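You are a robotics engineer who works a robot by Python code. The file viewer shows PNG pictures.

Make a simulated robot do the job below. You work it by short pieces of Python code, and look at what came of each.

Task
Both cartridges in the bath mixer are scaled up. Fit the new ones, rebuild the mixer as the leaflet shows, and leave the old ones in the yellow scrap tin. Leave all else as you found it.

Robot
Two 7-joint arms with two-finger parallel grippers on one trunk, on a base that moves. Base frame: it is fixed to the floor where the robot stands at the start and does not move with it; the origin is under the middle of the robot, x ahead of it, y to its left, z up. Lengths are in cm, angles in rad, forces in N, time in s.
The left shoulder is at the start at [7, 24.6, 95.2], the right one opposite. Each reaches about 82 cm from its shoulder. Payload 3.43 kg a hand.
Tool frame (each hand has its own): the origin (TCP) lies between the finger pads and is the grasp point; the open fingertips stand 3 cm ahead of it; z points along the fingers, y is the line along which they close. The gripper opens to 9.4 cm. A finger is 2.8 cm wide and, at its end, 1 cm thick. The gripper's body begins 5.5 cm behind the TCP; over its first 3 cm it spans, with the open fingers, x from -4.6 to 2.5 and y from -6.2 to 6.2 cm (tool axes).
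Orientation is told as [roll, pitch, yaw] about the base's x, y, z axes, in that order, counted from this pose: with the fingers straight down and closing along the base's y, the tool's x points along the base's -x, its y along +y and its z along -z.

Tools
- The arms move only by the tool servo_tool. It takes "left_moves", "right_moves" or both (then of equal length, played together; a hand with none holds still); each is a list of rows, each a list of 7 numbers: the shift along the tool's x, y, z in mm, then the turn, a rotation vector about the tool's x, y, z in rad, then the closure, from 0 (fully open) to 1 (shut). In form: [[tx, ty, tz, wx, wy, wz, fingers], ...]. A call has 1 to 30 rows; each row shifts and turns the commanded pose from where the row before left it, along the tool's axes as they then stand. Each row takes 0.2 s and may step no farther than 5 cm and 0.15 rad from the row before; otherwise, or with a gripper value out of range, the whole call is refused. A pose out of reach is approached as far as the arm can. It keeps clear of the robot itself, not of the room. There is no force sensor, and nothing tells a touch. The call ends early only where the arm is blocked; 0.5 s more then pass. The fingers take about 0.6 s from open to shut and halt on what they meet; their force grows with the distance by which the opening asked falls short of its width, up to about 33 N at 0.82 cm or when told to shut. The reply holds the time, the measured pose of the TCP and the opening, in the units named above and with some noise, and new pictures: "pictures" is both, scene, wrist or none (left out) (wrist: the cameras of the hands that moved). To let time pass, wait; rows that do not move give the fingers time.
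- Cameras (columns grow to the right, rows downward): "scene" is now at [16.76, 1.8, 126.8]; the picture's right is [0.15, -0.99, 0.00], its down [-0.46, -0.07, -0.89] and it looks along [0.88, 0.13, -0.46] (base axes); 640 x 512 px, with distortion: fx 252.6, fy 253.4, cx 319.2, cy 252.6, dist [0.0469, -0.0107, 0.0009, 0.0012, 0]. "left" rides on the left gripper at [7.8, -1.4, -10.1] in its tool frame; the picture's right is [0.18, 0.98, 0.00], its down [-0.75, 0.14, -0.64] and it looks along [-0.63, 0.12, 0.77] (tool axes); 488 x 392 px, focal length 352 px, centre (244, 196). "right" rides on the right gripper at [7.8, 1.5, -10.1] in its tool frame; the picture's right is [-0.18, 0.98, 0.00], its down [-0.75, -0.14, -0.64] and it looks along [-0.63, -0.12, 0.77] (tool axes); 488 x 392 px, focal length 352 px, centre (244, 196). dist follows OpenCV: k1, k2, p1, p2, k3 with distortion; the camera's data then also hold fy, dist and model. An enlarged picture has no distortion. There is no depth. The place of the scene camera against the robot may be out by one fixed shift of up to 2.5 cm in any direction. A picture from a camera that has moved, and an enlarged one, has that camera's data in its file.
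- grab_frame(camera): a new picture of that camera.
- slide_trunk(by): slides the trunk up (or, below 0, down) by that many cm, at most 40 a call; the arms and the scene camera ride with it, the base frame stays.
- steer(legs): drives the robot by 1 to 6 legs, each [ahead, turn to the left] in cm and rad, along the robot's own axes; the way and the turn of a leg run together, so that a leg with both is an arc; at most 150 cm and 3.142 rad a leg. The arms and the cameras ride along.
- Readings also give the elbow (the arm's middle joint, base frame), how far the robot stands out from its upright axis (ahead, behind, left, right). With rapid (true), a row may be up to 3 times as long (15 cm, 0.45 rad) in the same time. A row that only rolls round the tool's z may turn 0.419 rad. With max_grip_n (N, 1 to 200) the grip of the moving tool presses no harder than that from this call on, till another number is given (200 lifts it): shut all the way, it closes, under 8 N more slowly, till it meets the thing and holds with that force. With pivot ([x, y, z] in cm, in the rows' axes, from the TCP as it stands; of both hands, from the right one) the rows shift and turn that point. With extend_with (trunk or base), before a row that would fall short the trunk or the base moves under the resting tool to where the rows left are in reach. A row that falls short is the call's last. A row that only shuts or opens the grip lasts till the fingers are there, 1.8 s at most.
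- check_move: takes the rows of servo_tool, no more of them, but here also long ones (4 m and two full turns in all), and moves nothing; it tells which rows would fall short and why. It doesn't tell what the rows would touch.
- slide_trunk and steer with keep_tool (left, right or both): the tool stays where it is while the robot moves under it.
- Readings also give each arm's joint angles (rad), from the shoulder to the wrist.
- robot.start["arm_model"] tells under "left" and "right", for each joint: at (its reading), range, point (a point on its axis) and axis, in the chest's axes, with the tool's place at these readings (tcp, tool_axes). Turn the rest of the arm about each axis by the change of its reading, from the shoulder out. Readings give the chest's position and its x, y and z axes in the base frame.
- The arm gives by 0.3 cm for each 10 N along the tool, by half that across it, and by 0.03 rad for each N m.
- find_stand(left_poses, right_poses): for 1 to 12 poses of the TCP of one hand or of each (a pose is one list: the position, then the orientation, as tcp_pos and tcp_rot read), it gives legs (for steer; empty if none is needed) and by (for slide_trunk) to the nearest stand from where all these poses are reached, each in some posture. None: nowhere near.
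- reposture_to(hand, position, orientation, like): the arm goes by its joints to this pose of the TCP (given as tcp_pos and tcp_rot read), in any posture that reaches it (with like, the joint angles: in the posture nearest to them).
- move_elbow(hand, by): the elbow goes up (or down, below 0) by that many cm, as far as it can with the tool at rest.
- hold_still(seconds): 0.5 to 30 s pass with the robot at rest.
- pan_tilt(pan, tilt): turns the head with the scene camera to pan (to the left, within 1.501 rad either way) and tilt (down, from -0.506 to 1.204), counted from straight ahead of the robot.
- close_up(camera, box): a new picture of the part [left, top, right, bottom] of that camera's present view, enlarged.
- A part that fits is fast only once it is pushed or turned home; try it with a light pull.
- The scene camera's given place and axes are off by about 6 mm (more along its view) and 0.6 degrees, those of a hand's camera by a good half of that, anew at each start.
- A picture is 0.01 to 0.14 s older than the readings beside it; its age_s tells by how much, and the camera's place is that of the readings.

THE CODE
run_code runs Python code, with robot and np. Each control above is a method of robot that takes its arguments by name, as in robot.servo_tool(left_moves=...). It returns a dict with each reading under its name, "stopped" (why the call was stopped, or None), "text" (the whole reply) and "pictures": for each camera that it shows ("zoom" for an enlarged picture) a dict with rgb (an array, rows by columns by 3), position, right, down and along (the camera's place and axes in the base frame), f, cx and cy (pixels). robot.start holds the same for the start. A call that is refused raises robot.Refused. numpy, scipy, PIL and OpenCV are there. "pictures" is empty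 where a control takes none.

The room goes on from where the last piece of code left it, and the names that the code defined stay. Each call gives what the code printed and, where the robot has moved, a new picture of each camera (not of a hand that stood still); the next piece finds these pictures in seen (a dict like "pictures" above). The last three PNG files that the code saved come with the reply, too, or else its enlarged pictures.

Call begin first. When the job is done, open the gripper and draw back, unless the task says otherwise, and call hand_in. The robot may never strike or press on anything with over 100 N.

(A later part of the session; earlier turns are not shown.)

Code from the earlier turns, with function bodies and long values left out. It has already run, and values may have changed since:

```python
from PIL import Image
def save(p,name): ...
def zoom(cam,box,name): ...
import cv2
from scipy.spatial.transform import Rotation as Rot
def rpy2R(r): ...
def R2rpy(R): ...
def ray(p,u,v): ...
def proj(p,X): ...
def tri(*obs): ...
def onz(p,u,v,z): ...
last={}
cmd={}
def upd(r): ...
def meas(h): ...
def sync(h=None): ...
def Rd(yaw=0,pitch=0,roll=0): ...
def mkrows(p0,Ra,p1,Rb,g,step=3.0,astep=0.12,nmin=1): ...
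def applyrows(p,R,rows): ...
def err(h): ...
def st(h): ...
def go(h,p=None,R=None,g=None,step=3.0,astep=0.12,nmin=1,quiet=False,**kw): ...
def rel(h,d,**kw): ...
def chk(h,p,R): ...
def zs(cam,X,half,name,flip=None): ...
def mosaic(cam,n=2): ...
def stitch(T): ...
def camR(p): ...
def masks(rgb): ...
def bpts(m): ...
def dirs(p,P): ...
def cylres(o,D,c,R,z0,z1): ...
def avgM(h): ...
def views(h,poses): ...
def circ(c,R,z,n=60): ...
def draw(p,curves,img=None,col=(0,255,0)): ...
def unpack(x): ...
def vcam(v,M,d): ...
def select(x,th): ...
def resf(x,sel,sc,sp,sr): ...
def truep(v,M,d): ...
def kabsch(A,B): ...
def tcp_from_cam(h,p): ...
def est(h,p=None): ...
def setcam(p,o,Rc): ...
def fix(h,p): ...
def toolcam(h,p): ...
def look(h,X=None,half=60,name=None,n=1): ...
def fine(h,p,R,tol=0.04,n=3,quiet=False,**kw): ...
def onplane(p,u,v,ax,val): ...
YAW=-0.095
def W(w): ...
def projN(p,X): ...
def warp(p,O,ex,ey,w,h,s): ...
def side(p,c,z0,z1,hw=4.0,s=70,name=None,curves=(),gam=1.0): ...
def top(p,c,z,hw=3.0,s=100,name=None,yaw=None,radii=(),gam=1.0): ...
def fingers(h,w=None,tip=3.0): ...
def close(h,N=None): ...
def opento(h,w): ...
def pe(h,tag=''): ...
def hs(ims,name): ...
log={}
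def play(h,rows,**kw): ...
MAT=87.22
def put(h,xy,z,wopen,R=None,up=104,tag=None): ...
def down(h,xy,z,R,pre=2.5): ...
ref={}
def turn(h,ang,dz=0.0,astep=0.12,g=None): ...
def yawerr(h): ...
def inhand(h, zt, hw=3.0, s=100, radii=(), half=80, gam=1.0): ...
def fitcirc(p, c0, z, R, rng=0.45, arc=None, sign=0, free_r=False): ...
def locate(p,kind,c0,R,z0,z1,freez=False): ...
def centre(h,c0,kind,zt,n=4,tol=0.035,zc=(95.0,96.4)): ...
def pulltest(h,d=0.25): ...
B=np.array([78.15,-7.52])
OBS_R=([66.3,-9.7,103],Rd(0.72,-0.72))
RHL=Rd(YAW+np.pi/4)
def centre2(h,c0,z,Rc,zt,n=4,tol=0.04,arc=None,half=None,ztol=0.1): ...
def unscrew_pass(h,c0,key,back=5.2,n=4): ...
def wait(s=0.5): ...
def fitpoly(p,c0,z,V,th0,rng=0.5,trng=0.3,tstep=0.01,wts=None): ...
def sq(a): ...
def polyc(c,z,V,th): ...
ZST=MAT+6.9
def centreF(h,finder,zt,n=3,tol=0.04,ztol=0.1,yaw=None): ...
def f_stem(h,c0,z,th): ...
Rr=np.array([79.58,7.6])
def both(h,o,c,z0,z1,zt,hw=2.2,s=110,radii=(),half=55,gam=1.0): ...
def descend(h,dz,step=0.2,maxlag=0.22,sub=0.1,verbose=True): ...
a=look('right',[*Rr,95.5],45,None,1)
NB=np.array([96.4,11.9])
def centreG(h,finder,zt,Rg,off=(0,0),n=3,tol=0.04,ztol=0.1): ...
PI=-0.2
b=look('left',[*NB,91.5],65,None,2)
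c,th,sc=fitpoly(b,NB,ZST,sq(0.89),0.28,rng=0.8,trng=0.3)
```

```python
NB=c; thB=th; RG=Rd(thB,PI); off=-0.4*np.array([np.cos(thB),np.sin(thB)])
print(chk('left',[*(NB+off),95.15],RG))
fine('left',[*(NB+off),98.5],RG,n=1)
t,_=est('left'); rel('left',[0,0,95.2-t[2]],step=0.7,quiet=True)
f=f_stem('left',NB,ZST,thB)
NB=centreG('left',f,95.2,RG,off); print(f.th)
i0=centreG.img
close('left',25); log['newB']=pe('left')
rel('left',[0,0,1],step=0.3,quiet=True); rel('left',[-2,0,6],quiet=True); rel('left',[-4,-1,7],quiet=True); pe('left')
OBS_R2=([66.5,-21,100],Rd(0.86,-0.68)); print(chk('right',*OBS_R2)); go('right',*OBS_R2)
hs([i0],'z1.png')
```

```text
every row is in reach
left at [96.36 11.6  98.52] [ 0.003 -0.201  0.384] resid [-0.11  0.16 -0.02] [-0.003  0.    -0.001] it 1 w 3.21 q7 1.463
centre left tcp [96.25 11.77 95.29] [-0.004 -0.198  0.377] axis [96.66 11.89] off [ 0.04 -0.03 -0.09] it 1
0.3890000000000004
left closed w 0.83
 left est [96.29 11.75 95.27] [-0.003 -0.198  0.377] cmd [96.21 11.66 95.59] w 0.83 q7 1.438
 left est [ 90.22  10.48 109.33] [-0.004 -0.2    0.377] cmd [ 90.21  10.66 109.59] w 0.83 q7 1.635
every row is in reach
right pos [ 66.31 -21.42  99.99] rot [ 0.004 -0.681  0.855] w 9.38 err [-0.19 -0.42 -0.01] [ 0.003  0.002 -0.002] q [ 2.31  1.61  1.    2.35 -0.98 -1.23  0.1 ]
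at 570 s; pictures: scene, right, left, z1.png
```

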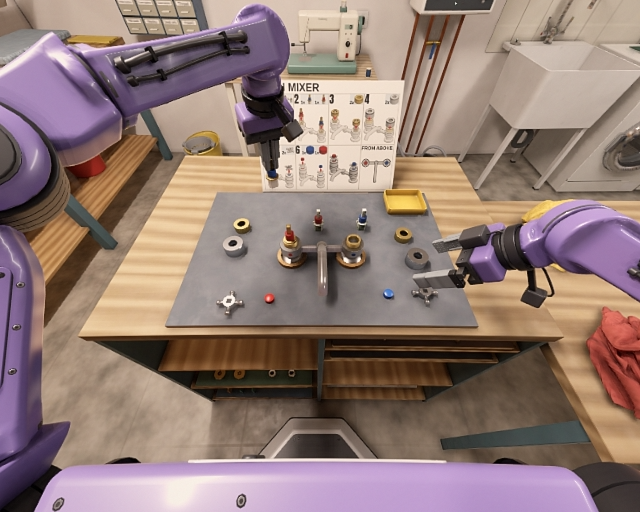

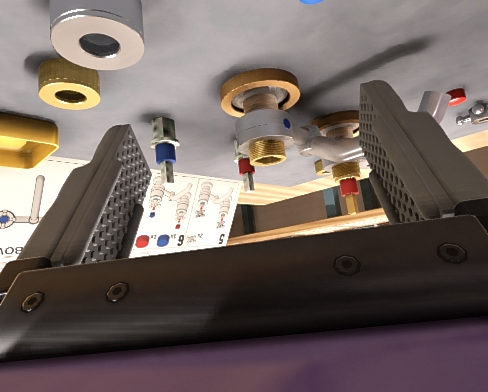

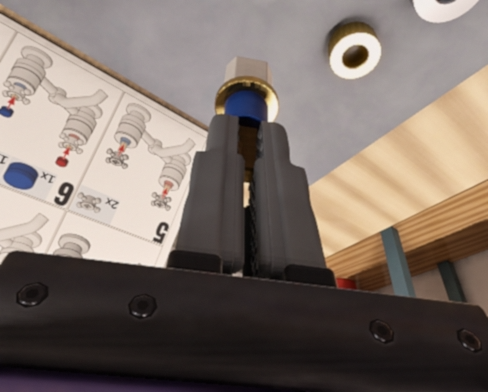

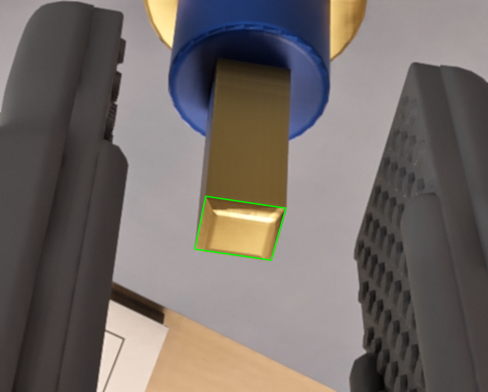

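```python
B=np.array([78.15,-7.4]); RG=Rd(YAW,PI); off=-0.41*np.array([np.cos(YAW),np.sin(YAW)])
print(chk('left',[*(B+off),109],RG))
go('left',[*(B+off),109],RG,quiet=True)
fine('left',[*(B+off),103.8],RG,n=1,step=1.5)
t,_=est('left'); rel('left',[0,0,102.7-t[2]],step=0.3,quiet=True); pe('left')
hs(both('left','right',B,92.8,97.6,94.25,radii=[1.63]),'z1.png')
```

```text
every row is in reach
left at [ 77.61  -7.38 103.85] [ 0.    -0.193 -0.098] resid [ 0.13  0.02 -0.05] [-0.001 -0.007  0.003] it 1 w 0.83 q7 1.552
 left est [ 77.58  -7.35 102.58] [ 0.    -0.194 -0.098] cmd [ 77.45  -7.2  103.12] w 0.83 q7 1.548
side: right of picture = [ 0.73 -0.68] cam [ 57.2 -30.  103.4]
at 576 s; pictures: scene, left, z1.png
```

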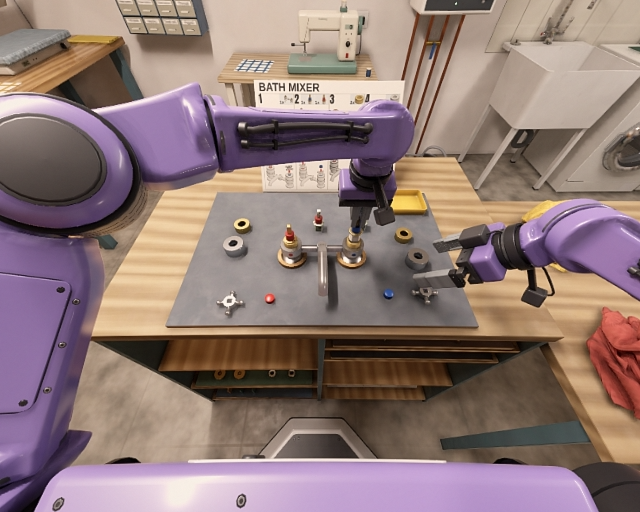

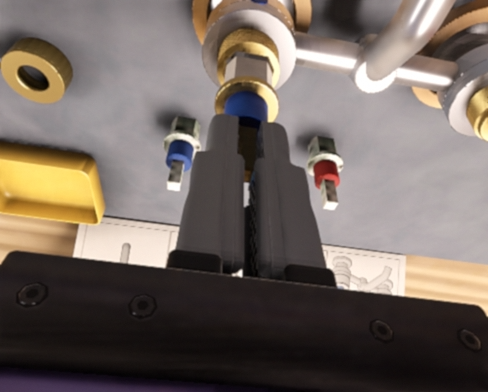

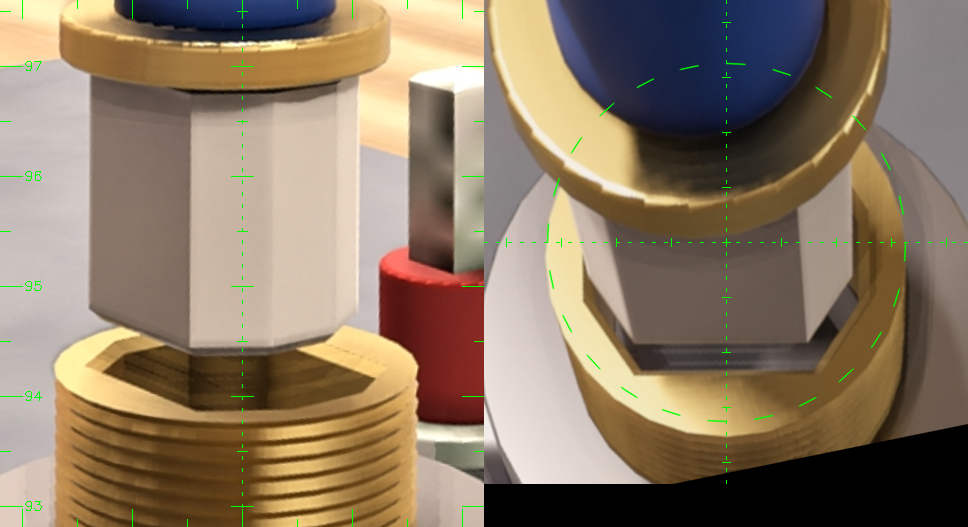

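```python
F=np.array([np.cos(YAW),np.sin(YAW),0]); Lf=np.array([-np.sin(YAW),np.cos(YAW),0])
rel('left',0.14*F+[0,0,-0.15],nmin=2,quiet=True); pe('left')
hs(both('left','right',B,92.8,97.6,94.25,radii=[1.63]),'z1.png')
```

```text
left est [ 77.69  -7.42 102.67] [ 0.001 -0.194 -0.097] cmd [ 77.59  -7.21 102.97] w 0.83 q7 1.545
side: right of picture = [ 0.73 -0.68] cam [ 57.2 -30.  103.4]
at 576 s; pictures: scene, z1.png
```

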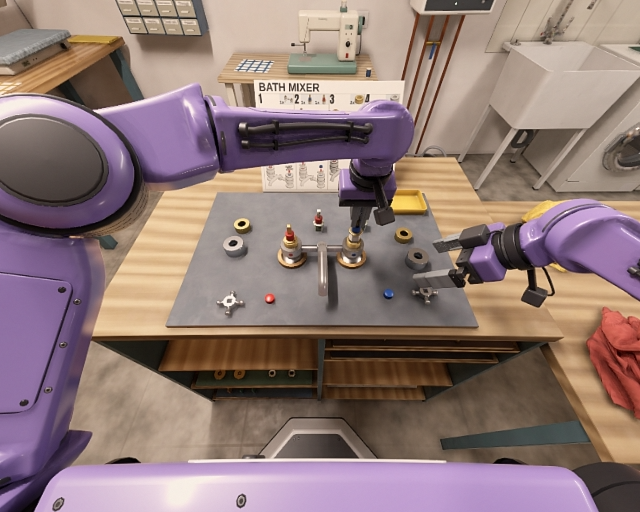

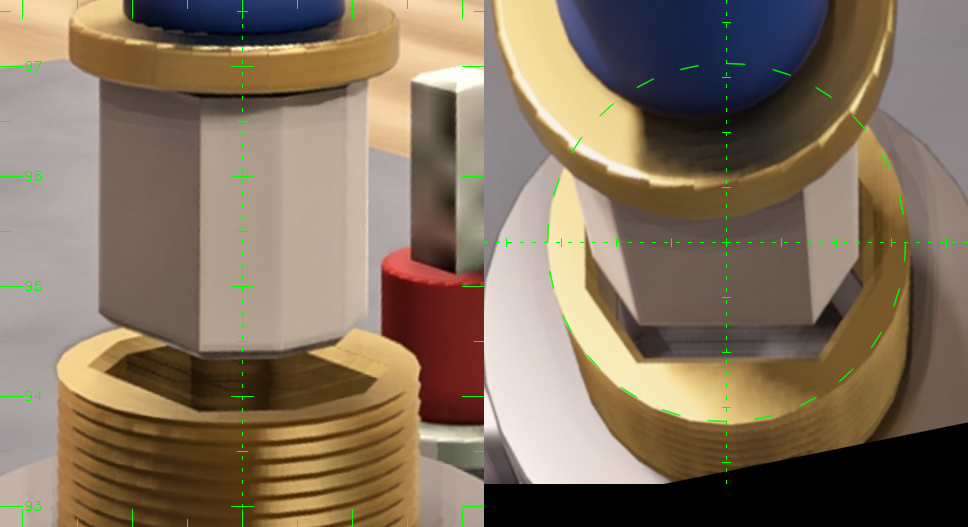

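```python
rel('left',0.04*F,nmin=2,quiet=True)
ok=descend('left',1.0,maxlag=0.3)
if ok: ok=descend('left',1.8,step=0.3,maxlag=0.35)
pe('left')
hs(both('left','right',B,92.8,97.6,94.25,radii=[1.63]),'z1.png')
```

```text
descend ok 102.37(-0.08) 102.29(0.04) 101.96(-0.09) 101.79(-0.07) 101.59(-0.07)
descend ok 101.40(0.12) 100.99(0.00) 100.69(0.01) 100.33(-0.05) 100.03(-0.05) 99.78(-0.01)
 left est [77.72 -7.36 99.78] [-0.001 -0.196 -0.098] cmd [ 77.63  -7.21 100.17] w 0.83 q7 1.552
side: right of picture = [ 0.73 -0.68] cam [ 57.2 -29.9 103.4]
at 586 s; pictures: scene, left, z1.png
```

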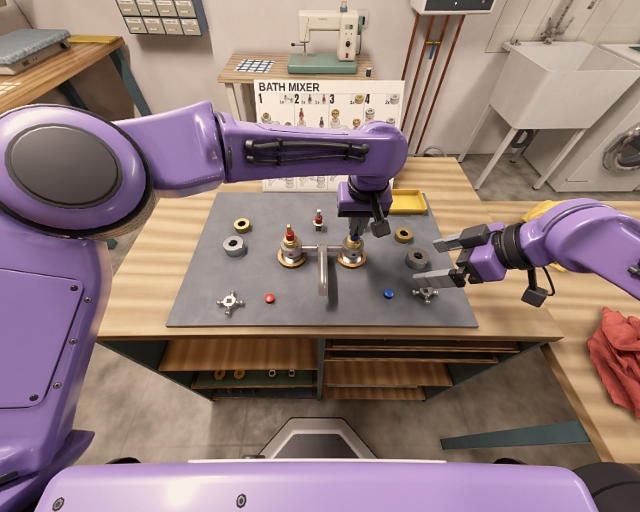

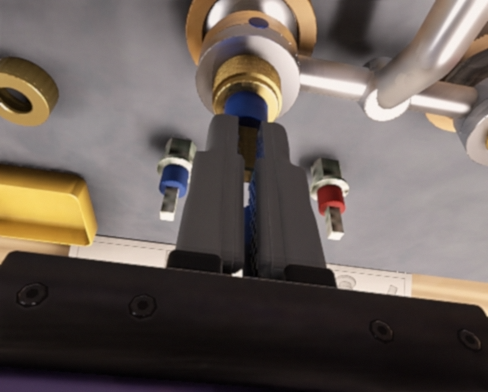

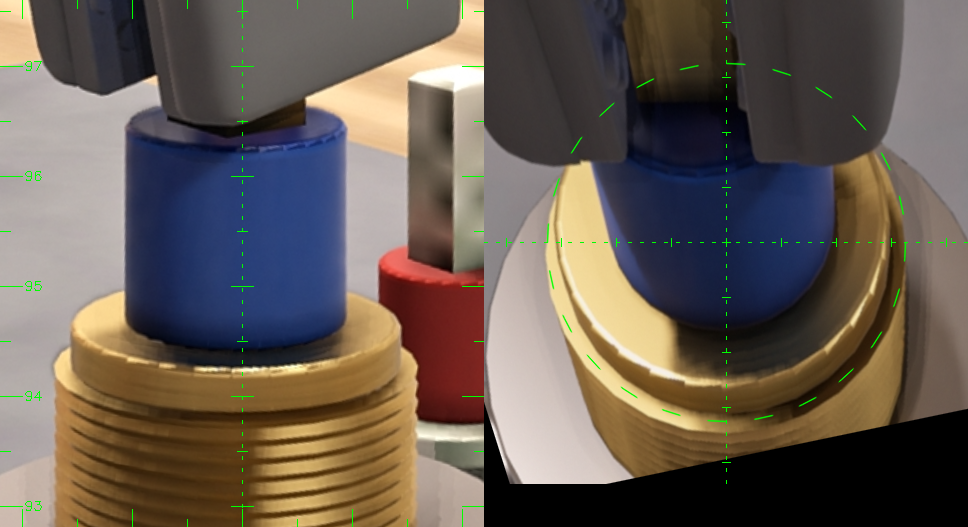

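```python
ok=descend('left',0.3,step=0.1,maxlag=0.5)
rel('left',[0,0,0.22],step=0.1,quiet=True)
opento('left',3.5); rel('left',[0,0,3],step=1,quiet=True); rel('left',[0,0,4],quiet=True)
a=look('right',[*B,95.5],45,None,1)
i1=side(a,B,92,99.3,hw=2.8,s=70); i2=side(ref['cartB'],B,92,99.3,hw=2.8,s=70)
def f_circ(h,c0,z,Rc,half=90,arc=None,rng=0.45):
    def f():
        p=look(h,[*f.c,z],half,None,1); t,R=p['tcp']
        c,_,sc=fitcirc(p,f.c,z,Rc,arc=arc,rng=rng); f.c=c
        return c,t,R,draw(p,[circ(c,Rc,z)])
    f.c=np.array(c0[:2],float)
    return f
c0=log['put_nutR'][0][:2]
go('left',[*c0,105],Rd(YAW),g=W(6.2),quiet=True)
fine('left',[*c0,94],Rd(YAW),n=0); wait(1)
f=f_circ('left',c0,MAT+2.05,2.07,half=70); c,t,R,img=f(); print(c,c0)
hs([i1,i2,img],'z1.png')
```

```text
descend ok 99.85(0.17) 99.85(0.27) 99.84(0.36)
side: right of picture = [ 0.73 -0.68] cam [ 57.1 -29.9 103.4]
side: right of picture = [-0.81 -0.59] cam [ 58.3  20.1 103.2]
left at [90.86 20.95 94.03] [-0.    -0.002 -0.091] resid [ 0.02  0.05 -0.03] [ 0.     0.002 -0.004] it 0 w 6.22 q7 1.007
[90.767 20.965] [90.877 20.995]
at 596 s; pictures: scene, left, z1.png
```

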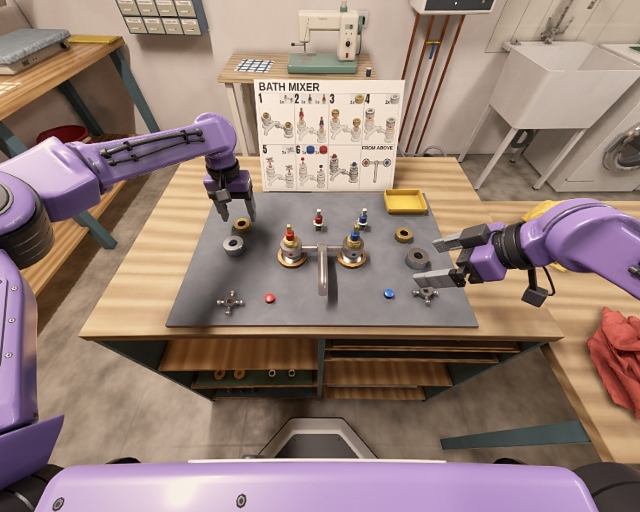

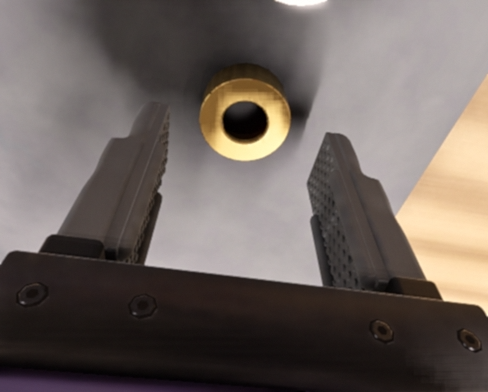

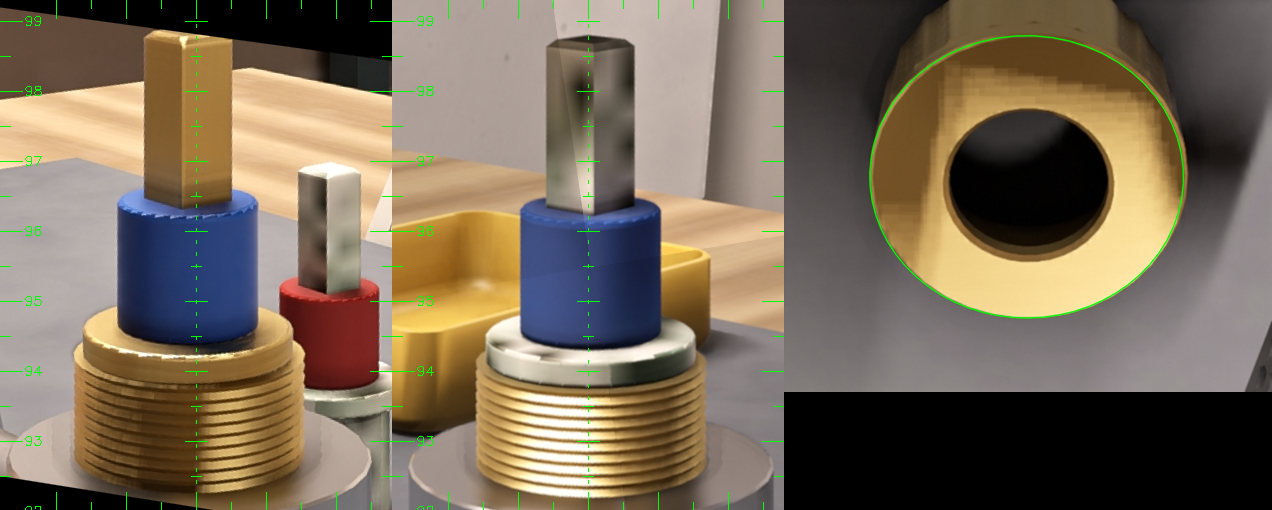

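```python
def pick(h,f,z,R,N,tag=None,up=105,tol=0.04):
    c,t,_,_=f(); rel(h,[*(c-t[:2]),0],quiet=True)
    t,_=est(h); rel(h,[0,0,z-t[2]],step=0.7,quiet=True)
    c=centreG(h,f,z,R,tol=tol)
    close(h,N); r=pe(h,'picked')
    if tag: log['pick_'+tag]=r
    rel(h,[0,0,1],step=0.3,quiet=True); rel(h,[0,0,up-cmd[h][0][2]],quiet=True)
f=f_circ('left',c,MAT+2.05,2.07,half=95)
pick('left',f,MAT+3.4,Rd(YAW),200,'nutR',up=106)
go('right',*OBS_R,quiet=True)
Rr=np.array([79.55,7.58])
go('left',[*Rr,106],RHL,quiet=True)
fine('left',[*Rr,102.8],RHL,n=1,step=1)
a=look('right',[*Rr,98],70,None,2)
i1=side(a,Rr,93,103,hw=3.2,s=65)
i2,q=inhand('left',1.35,hw=2.5,s=90,radii=[2.07])
hs([i1,i2],'z1.png')
```

```text
centre left tcp [90.88 20.97 90.61] [-0.     0.007 -0.09 ] axis [90.83 20.98] off [-0.05  0.01  0.01] it 3
left closed w 4.05
picked left est [90.88 21.05 90.55] [ 0.001  0.007 -0.091] cmd [90.98 20.94 91.05] w 4.05 q7 0.988
left at [ 79.47   7.58 102.89] [ 0.    -0.005  0.688] resid [ 0.08  0.   -0.09] [-0.003  0.004  0.002] it 1 w 4.05 q7 2.051
side: right of picture = [ 0.72 -0.69] cam [ 56.  -17.1 105.7]
at 609 s; pictures: scene, right, left, z1.png
```

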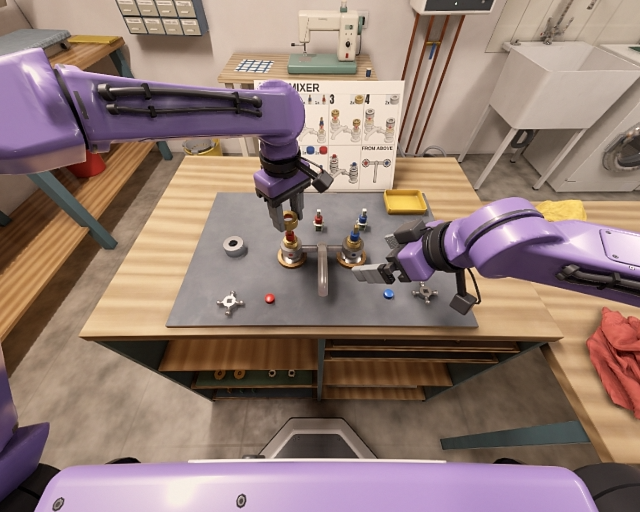

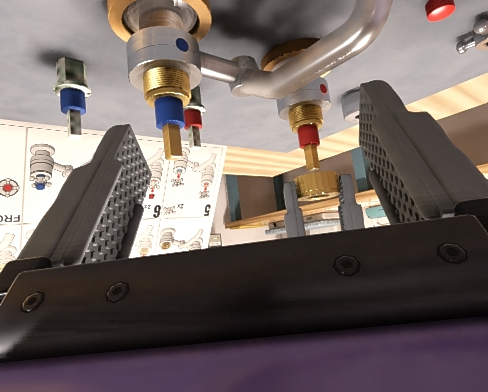

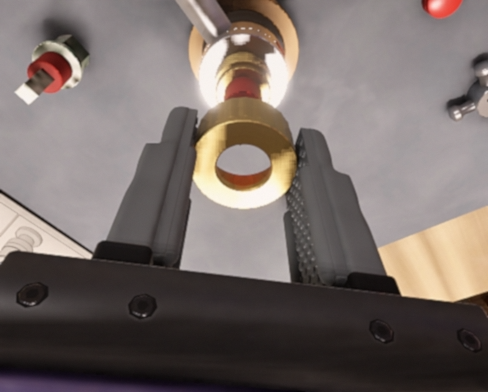

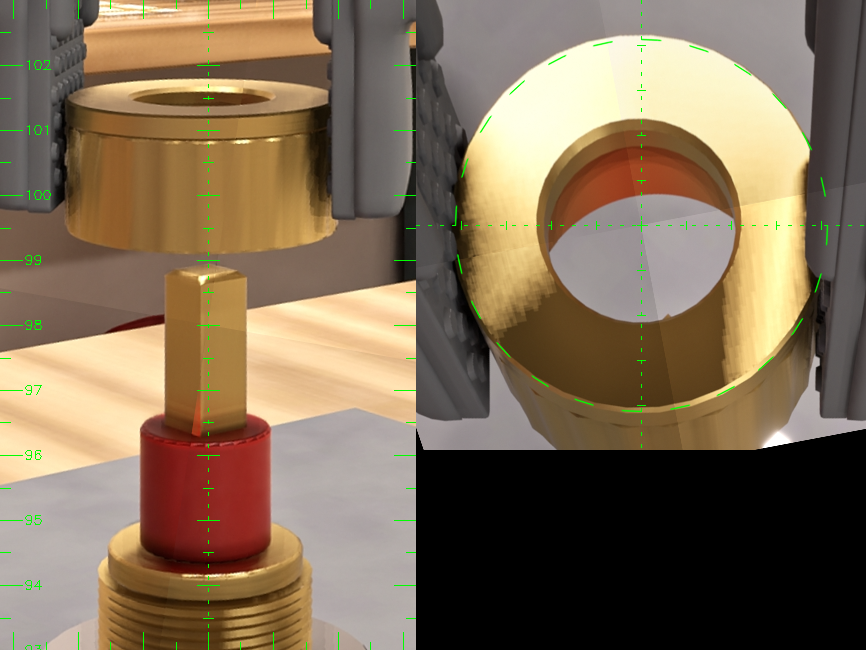

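```python
ZS2=98.75
t,_=est('left'); rel('left',[0,0,98.7-t[2]],step=0.5,quiet=True)
f=f_stem('left',Rr,ZS2,YAW)
c=centreG('left',f,98.7,RHL,off=-0.03*np.array([np.cos(0.69),np.sin(0.69)])); print(f.th)
a=look('right',[*Rr,96.5],45,None,1)
hs([centreG.img,side(a,Rr,93,99.5,hw=3,s=75)],'z1.png')
```

```text
centre left tcp [79.48  7.58 98.64] [ 0.001 -0.005  0.684] axis [79.52  7.58] off [ 0.02 -0.03  0.06] it 0
-0.104
side: right of picture = [ 0.72 -0.69] cam [ 56.1 -17.1 105.7]
at 611 s; pictures: scene, left, z1.png
```

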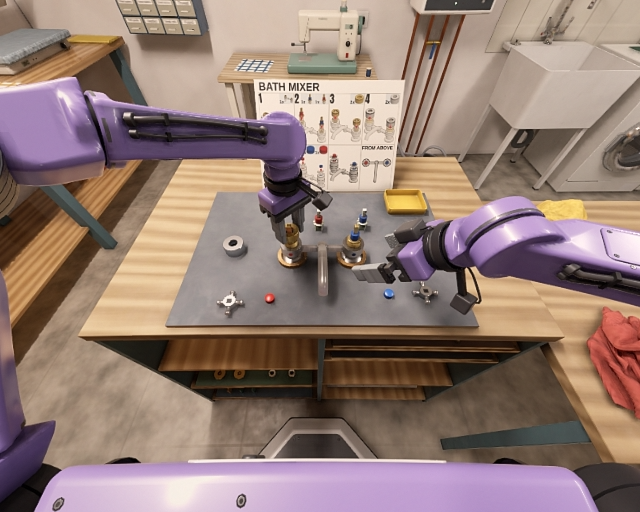

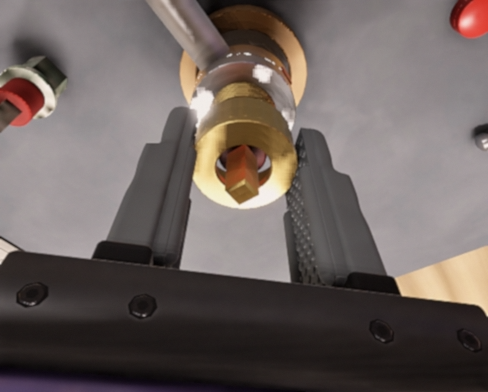

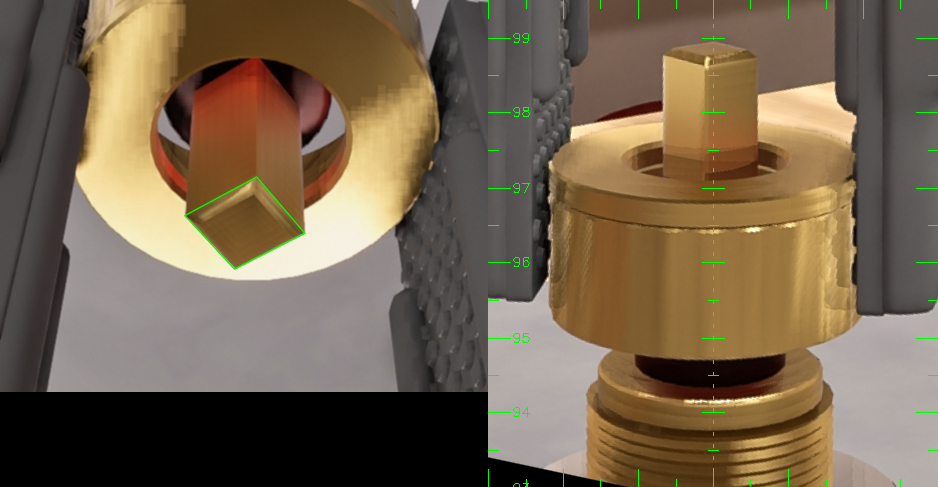

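```python
rel('left',[0.03,-0.03,0],nmin=2,quiet=True)
ok=descend('left',2.1,step=0.2,maxlag=0.22)
pe('left')
a=look('right',[*Rr,94.5],45,None,1)
hs([side(a,Rr,91.5,98,hw=3,s=75),side(ref['nutR'],Rr,91.5,98,hw=3,s=75)],'z1.png')
```

```text
descend: held up 98.48(0.03) 98.31(0.05) 98.04(-0.03) 97.82(-0.06) 97.64(-0.05) 97.50(0.00) 97.20(-0.11) 97.01(-0.11) 96.90(-0.02) 96.80(0.07) 96.80(0.26)
 left est [79.43  7.53 96.8 ] [-0.001 -0.002  0.685] cmd [79.48  7.61 97.02] w 4.05 q7 2.042
side: right of picture = [ 0.72 -0.69] cam [ 56.  -17.1 105.7]
side: right of picture = [ 0.72 -0.69] cam [ 55.9 -17.2 105.6]
at 619 s; pictures: scene, left, z1.png
```

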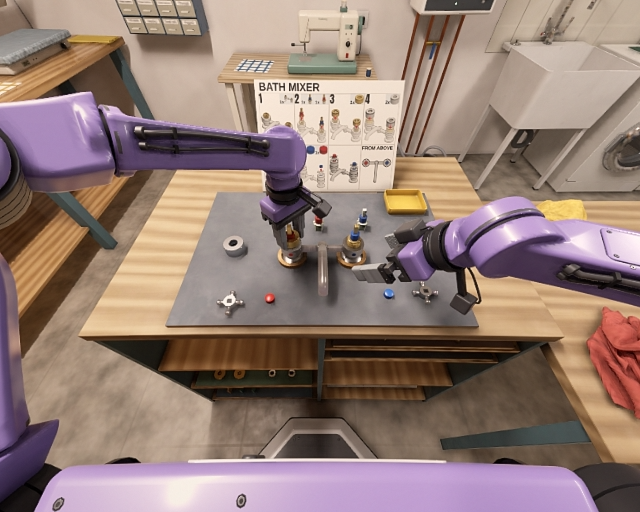

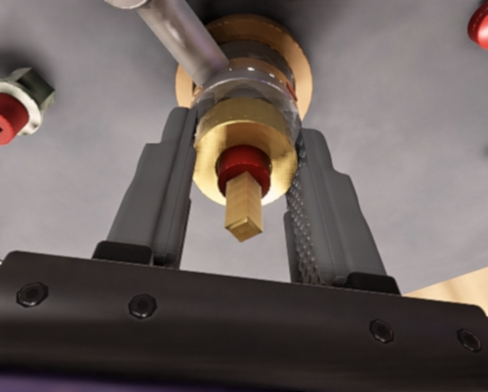

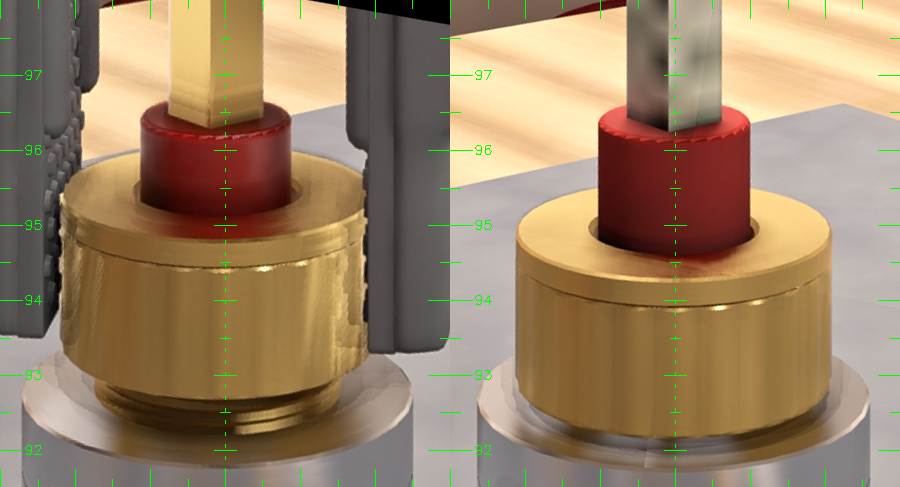

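```python
rel('left',[0,0,0.06],quiet=True)
nut_in={'R':0.0,'B':0.0}
for k in range(5):
    turn('left',-1.0,dz=-0.024,astep=0.125); nut_in['R']+=1; t,_=est('left'); print(nut_in['R'],t.round(2),err('left')[0].round(2),err('left')[1].round(3),last['left_joint angles'][6])
rel('left',[0,0,0.2],step=0.1,quiet=True)
print('free?',pulltest('left'))
a=look('right',[*Rr,94.5],45,None,1)
hs([side(a,Rr,91.5,98,hw=3,s=75),side(ref['nutR'],Rr,91.5,98,hw=3,s=75)],'z1.png')
```

```text
1.0 [79.34  7.55 96.71] [-0.13 -0.14 -0.25] [-0.007 -0.001  0.013] 1.203
2.0 [79.33  7.52 96.68] [-0.12 -0.13 -0.26] [-0.002  0.003  0.015] 0.342
3.0 [79.31  7.55 96.74] [-0.2  -0.21 -0.23] [0.002 0.001 0.008] -0.55
4.0 [79.36  7.58 96.72] [-0.17 -0.21 -0.24] [0.003 0.    0.01 ] -1.447
5.0 [79.41  7.51 96.7 ] [-0.17 -0.22 -0.23] [ 0.003 -0.002  0.013] -2.327
   pull: rise -0.00
free? False
side: right of picture = [ 0.73 -0.69] cam [ 56.1 -17.2 105.7]
side: right of picture = [ 0.72 -0.69] cam [ 55.9 -17.2 105.6]
at 632 s; pictures: scene, left, z1.png
```

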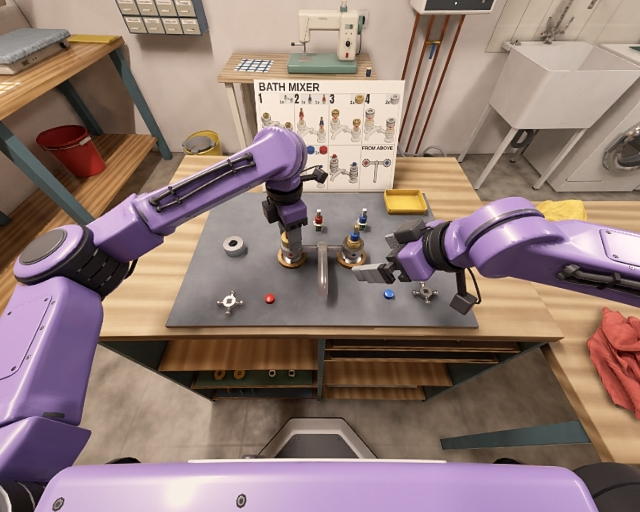

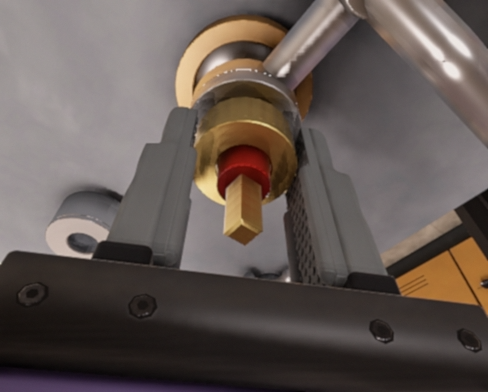

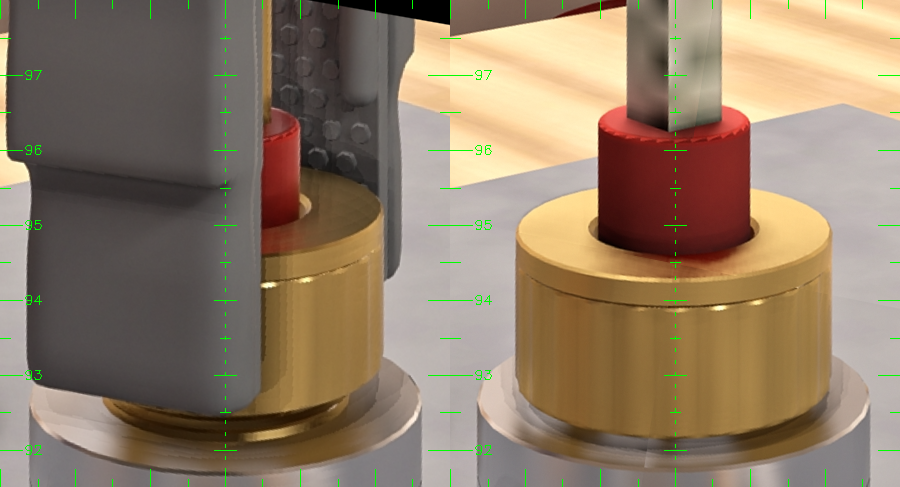

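```python
def yawlag(h):
    t,R=est(h); return float(Rot.from_matrix(R@cmd[h][1].T).as_rotvec()[2])
def regrip(h,c0,key,back):
    opento(h,6.0)
    turn(h,back,astep=0.3)
    dz=max(0,0.46-0.024*nut_in[key])
    centre2(h,c0,95.0+dz,2.07,96.4+dz)
    close(h,200)
def screw(h,key,total,step,lim=0.016):
    l0=yawlag(h); out=[]; n=int(round(total/step))
    for k in range(n):
        turn(h,-step,dz=-0.024*step,astep=min(0.125,step/2)); nut_in[key]+=step; l=yawlag(h)-l0
        out.append('%.2f:%.3f'%(nut_in[key],l))
        if l>lim: print('torque!',' '.join(out)); return True
    print(' '.join(out),'q7',last[h+'_joint angles'][6]); return False
for j in range(2):
    regrip('left',Rr,'R',5.0)
    if screw('left','R',5.0,1.0): break
opento('left',6.0); turn('left',5.0,astep=0.3)
a=look('right',[*Rr,94.5],45,None,1)
hs([side(a,Rr,91.5,98,hw=3,s=75),side(ref['nutR'],Rr,91.5,98,hw=3,s=75)],'z1.png')
```

```text
centre left tcp [79.58  7.6  96.74] [-0.     0.005  0.687] axis [79.54  7.59] off [-0.04 -0.01 -0.  ] it 4 sc 0.91
left closed w 4.15
6.00:-0.003 7.00:-0.002 8.00:0.000 9.00:-0.003 10.00:0.001 q7 -2.337
centre left tcp [79.54  7.44 96.64] [-0.004 -0.004  0.685] axis [79.53  7.41] off [-0.01 -0.03 -0.02] it 2 sc 0.85
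left closed w 4.02
11.00:0.003 12.00:0.003 13.00:0.003 14.00:0.001 15.00:-0.001 q7 -2.335
side: right of picture = [ 0.72 -0.69] cam [ 56.1 -17.1 105.8]
side: right of picture = [ 0.72 -0.69] cam [ 55.9 -17.2 105.6]
at 675 s; pictures: scene, left, z1.png
```

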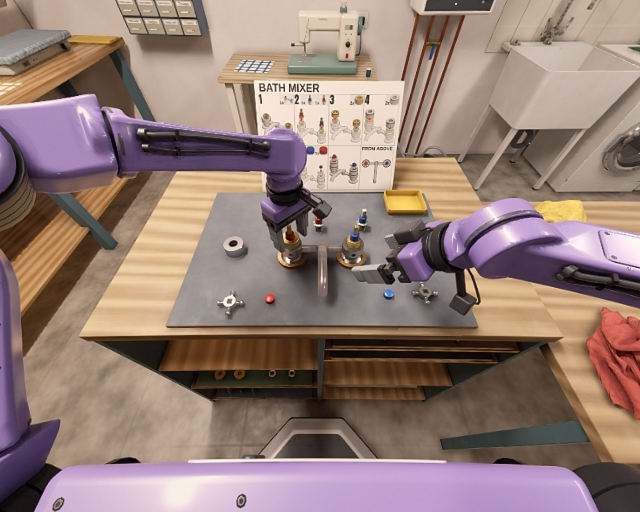

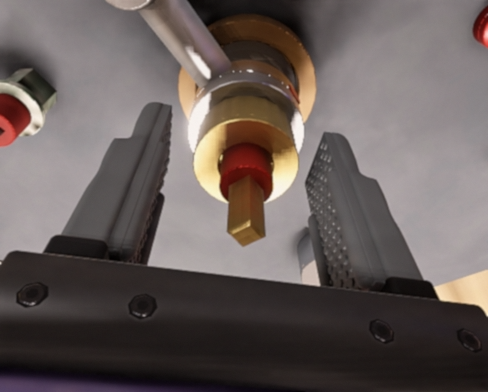

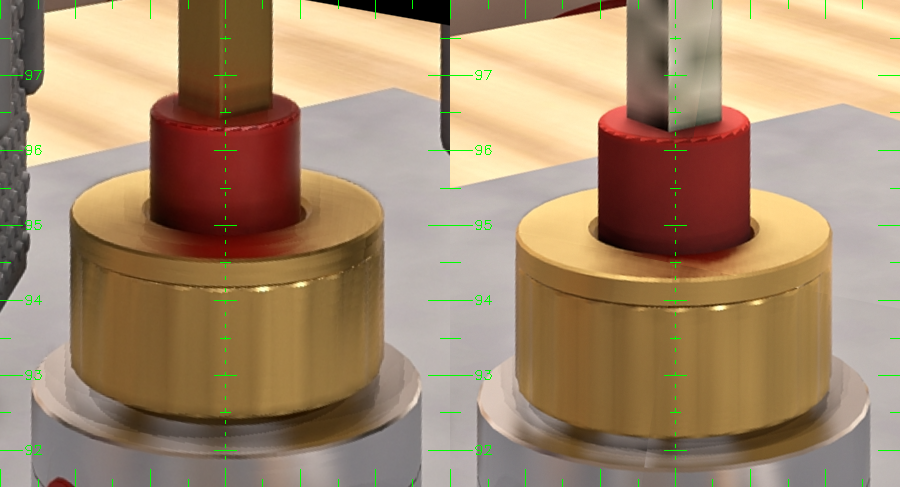

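```python
centre2('left',Rr,95.1,2.07,96.5); close('left',200)
l0=yawlag('left')
if not screw('left','R',2.0,0.4): screw('left','R',3.0,0.1)
print(l0,yawlag('left'),last['left_joint angles'][6])
```

```text
centre left tcp [79.54  7.7  96.54] [-0.001 -0.003  0.685] axis [79.57  7.66] off [ 0.03 -0.04 -0.04] it 1 sc 0.95
left closed w 4.14
15.40:0.003 15.80:0.003 16.20:0.003 16.60:0.003 17.00:0.002 q7 0.332
torque! 17.10:0.002 17.20:-0.002 17.30:0.001 17.40:-0.000 17.50:0.002 17.60:-0.000 17.70:0.004 17.80:0.000 17.90:0.006 18.00:0.000 18.10:0.007 18.20:0.003 18.30:0.006 18.40:0.002 18.50:0.006 18.60:0.000 18.70:0.006 18.80:0.008 18.90:0.009 19.00:0.011 19.10:0.007 19.20:0.013 19.30:0.013 19.40:0.018
0.007332732203573518 0.027396114972775464 -1.789
at 702 s; pictures: scene, left, 1652_zoom.png, 1655_zoom.png
```

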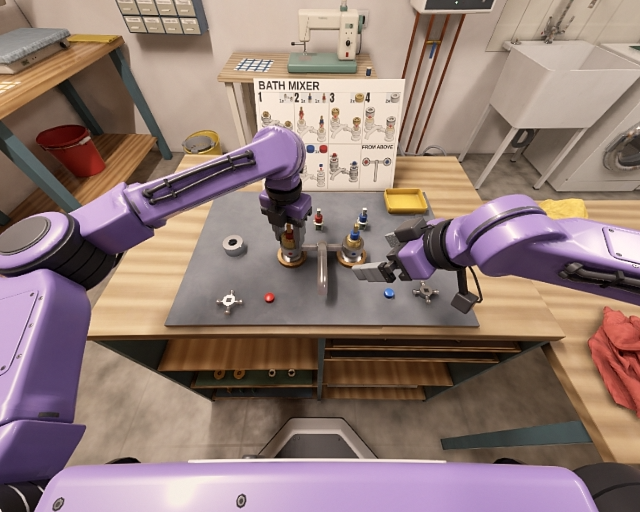

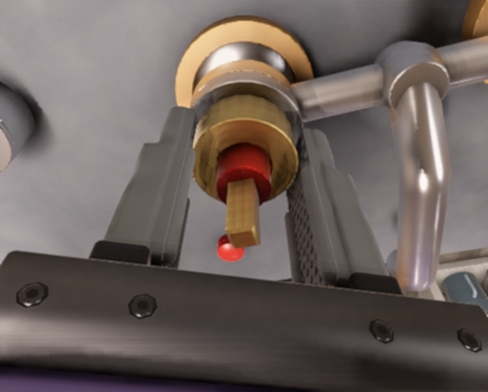

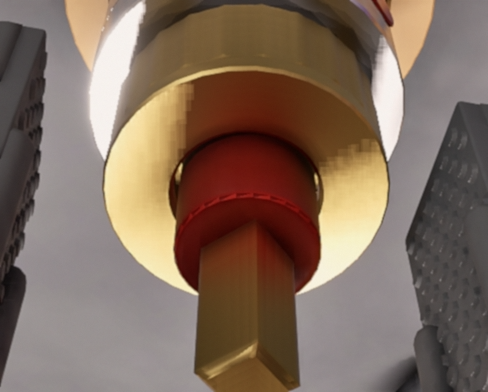

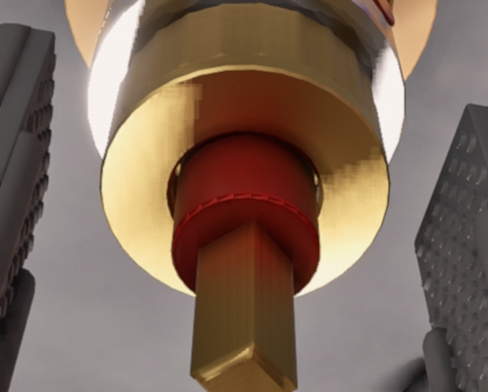

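```python
for k in range(2):
    turn('left',-0.04,astep=0.02); nut_in['R']+=0.04; print(round(nut_in['R'],2),round(yawlag('left')-l0,3))
turn('left',0.02,astep=0.02); print(round(yawlag('left')-l0,3))
opento('left',6.0); print(round(yawlag('left')-l0,3))
rel('left',[0,0,3],step=1,quiet=True); rel('left',[0,0,5],quiet=True)
turn('left',3.6,astep=0.3); pe('left')
a=look('right',[*Rr,94.5],45,None,1)
hs([side(a,Rr,91.5,98,hw=3,s=90),side(ref['nutR'],Rr,91.5,98,hw=3,s=90)],'z1.png')
```

```text
19.44 0.016
19.48 0.019
-0.003
0.005
 left est [ 79.5    7.74 104.5 ] [-0.007 -0.005 -0.163] cmd [ 79.62   7.75 104.68] w 6.03 q7 1.203
side: right of picture = [ 0.73 -0.69] cam [ 56.1 -17.2 105.8]
side: right of picture = [ 0.72 -0.69] cam [ 55.9 -17.2 105.6]
at 710 s; pictures: scene, left, z1.png
```

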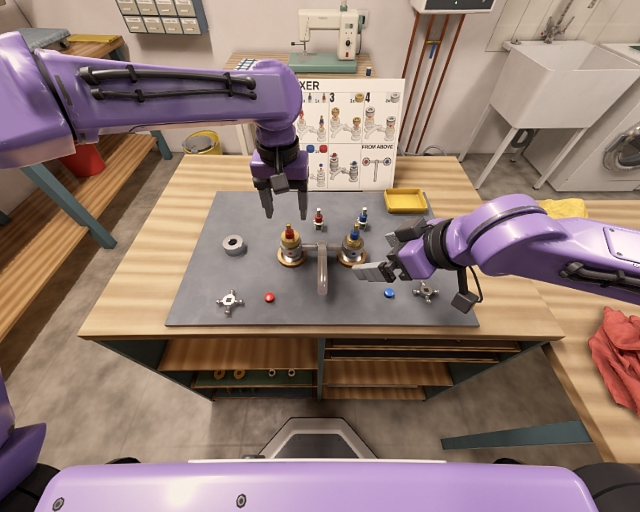

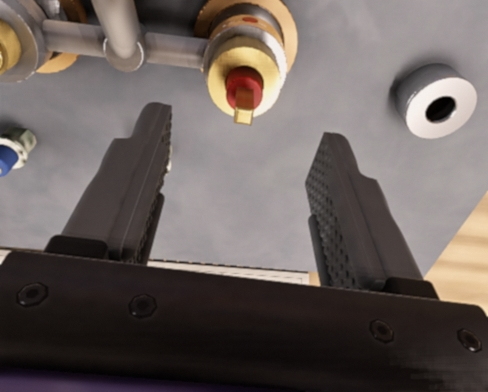

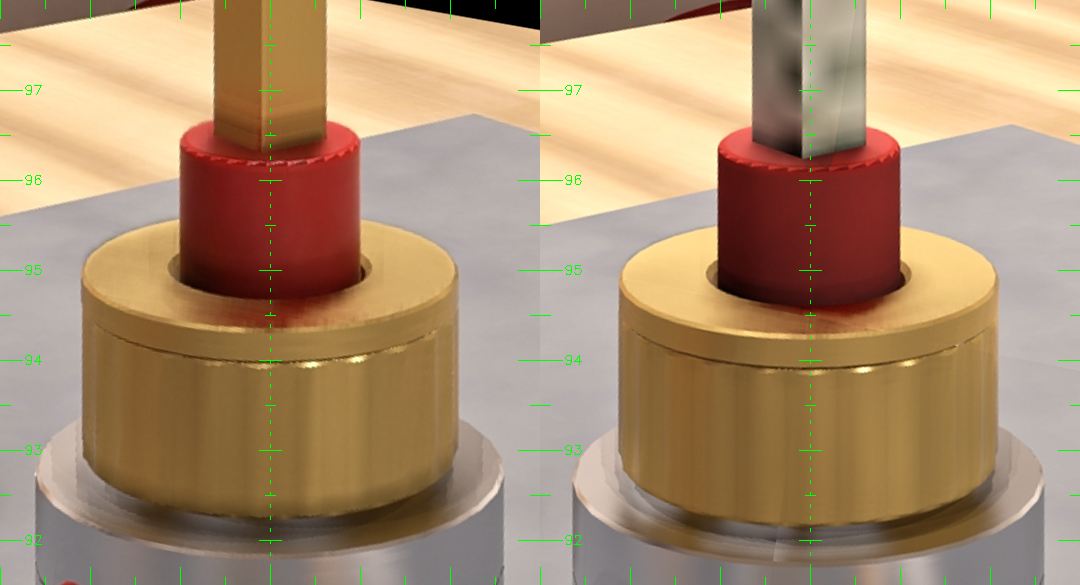

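```python
go('right',[70,-16,108],OBS_R[1],quiet=True)
c0=log['put_nutB'][0][:2]
go('right',[*c0,105],Rd(YAW),g=W(6.2),quiet=True)
OBS_L=([67.3,11.6,102.5],Rd(-0.92,-0.7))
go('left',[70,14,108],OBS_L[1],g=0,quiet=True); print(chk('left',*OBS_L)); go('left',*OBS_L)
fine('right',[*c0,94],Rd(YAW),n=0); wait(1)
f=f_circ('right',c0,MAT+2.05,2.07,half=70); c,t,R,img=f(); print(c,c0)
hs([img],'z1.png')
```

```text
every row is in reach
left pos [ 67.21  11.35 102.39] rot [ 0.    -0.709 -0.904] w 9.41 err [-0.09 -0.25 -0.11] [-0.007 -0.006  0.016] q [ 2.58  1.02  0.86  2.48 -1.32 -0.83  0.87]
right at [ 83.42 -22.47  93.93] [ 0.002  0.    -0.088] resid [ 0.26 -0.01  0.07] [-0.002 -0.    -0.007] it 0 w 6.15 q7 0.99
[ 83.449 -22.476] [ 83.679 -22.486]
at 720 s; pictures: scene, right, left, z1.png
```

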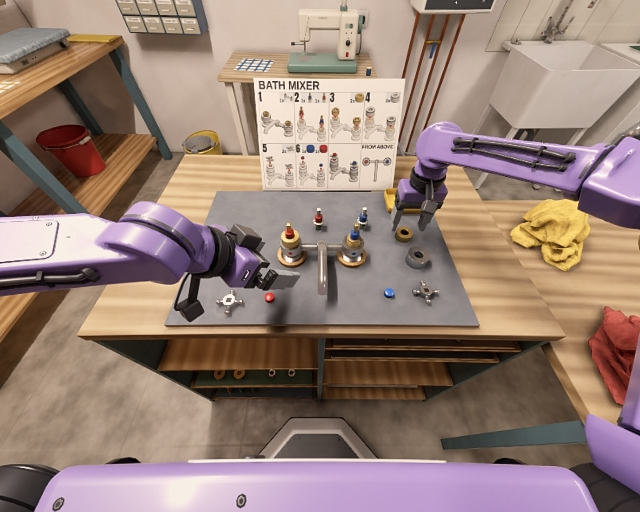

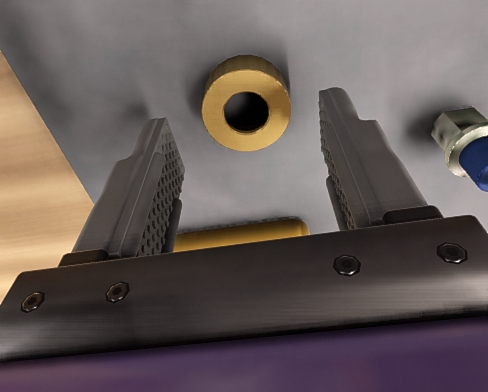

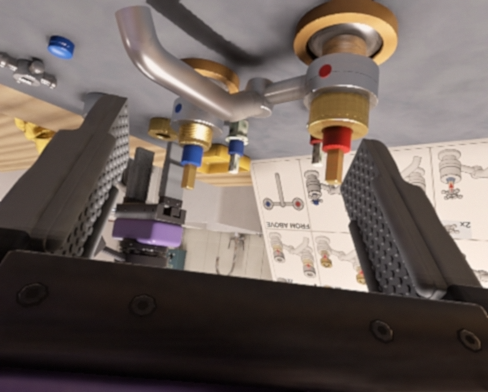

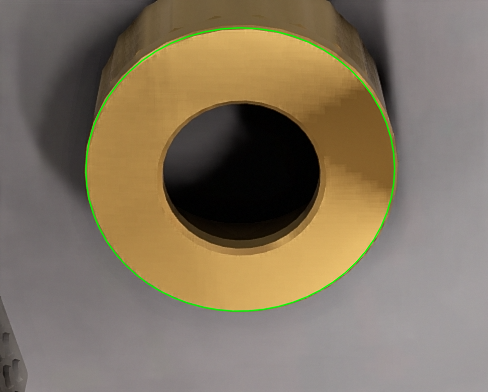

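```python
f=f_circ('right',c,MAT+2.05,2.07,half=95)
pick('right',f,MAT+3.4,Rd(YAW),200,'nutB',up=106)
B=np.array([78.12,-7.36])
go('right',[*B,106],Rd(YAW),quiet=True); turn('right',2.35,astep=0.2)
RN=Rd(YAW+2.35)
fine('right',[*B,102.9],RN,n=1,step=1)
i2,q=inhand('right',1.35,hw=2.5,s=90,radii=[2.07])
ch=fitcirc(q,(0,0),-1.35,2.07); print('in hand',ch)
i1=side(look('left',[*B,98],70,None,2),B,93,103,hw=3.2,s=55)
hs([i1,i2],'z1.png')
```

```text
centre right tcp [ 83.3  -22.41  90.76] [ 0.003  0.001 -0.098] axis [ 83.41 -22.45] off [ 0.11 -0.04 -0.14] it 3
right closed w 4.14
picked right est [ 83.31 -22.4   90.76] [ 0.002  0.001 -0.094] cmd [ 83.34 -22.45  90.8 ] w 4.14 q7 0.984
right at [ 78.22  -7.29 102.93] [ 0.001 -0.003  2.252] resid [-0.1  -0.07 -0.03] [-0.002 -0.003  0.003] it 1 w 4.14 q7 -0.632
in hand (array([0.04, 0.02]), 2.07, np.float64(0.9682185020305861))
side: right of picture = [-0.81 -0.58] cam [ 58.4  20.2 104.7]
at 734 s; pictures: scene, right, z1.png
```

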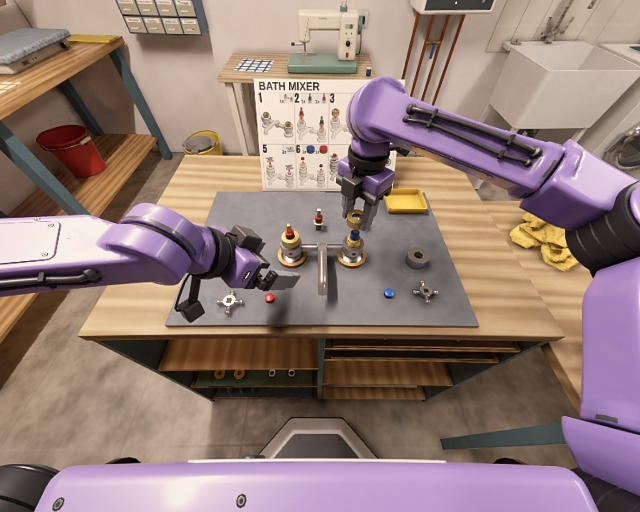

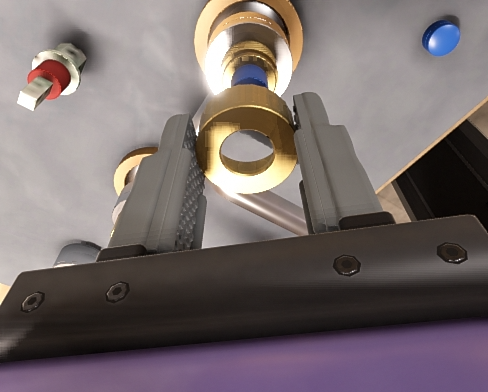

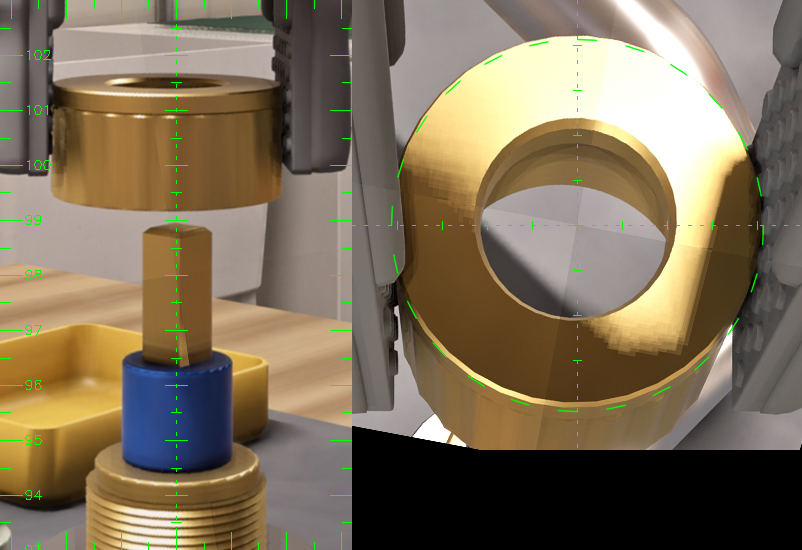

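```python
ch=fitcirc(q,(0,0),-1.5,2.07)[0]; print(ch)
def rot2(a,v): return np.array([np.cos(a)*v[0]-np.sin(a)*v[1],np.sin(a)*v[0]+np.cos(a)*v[1]])
rel('right',[-0.1,-0.1,0],quiet=True)
t,_=est('right'); rel('right',[0,0,98.85-t[2]],step=0.5,quiet=True)
f=f_stem('right',B,ZS2,YAW)
c=centreG('right',f,98.85,RN,off=-rot2(YAW+2.35,ch)); print(f.th)
a=look('left',[*B,96.5],45,None,1)
hs([centreG.img,side(a,B,93,99.5,hw=3,s=75)],'z1.png')
```

```text
[ 0.16 -0.01]
centre right tcp [78.19 -7.45 98.84] [ 0.001 -0.003  2.261] axis [78.07 -7.32] off [-0.03 -0.    0.01] it 2
-0.1
side: right of picture = [-0.81 -0.58] cam [ 58.4  20.2 104.7]
at 738 s; pictures: scene, right, z1.png
```

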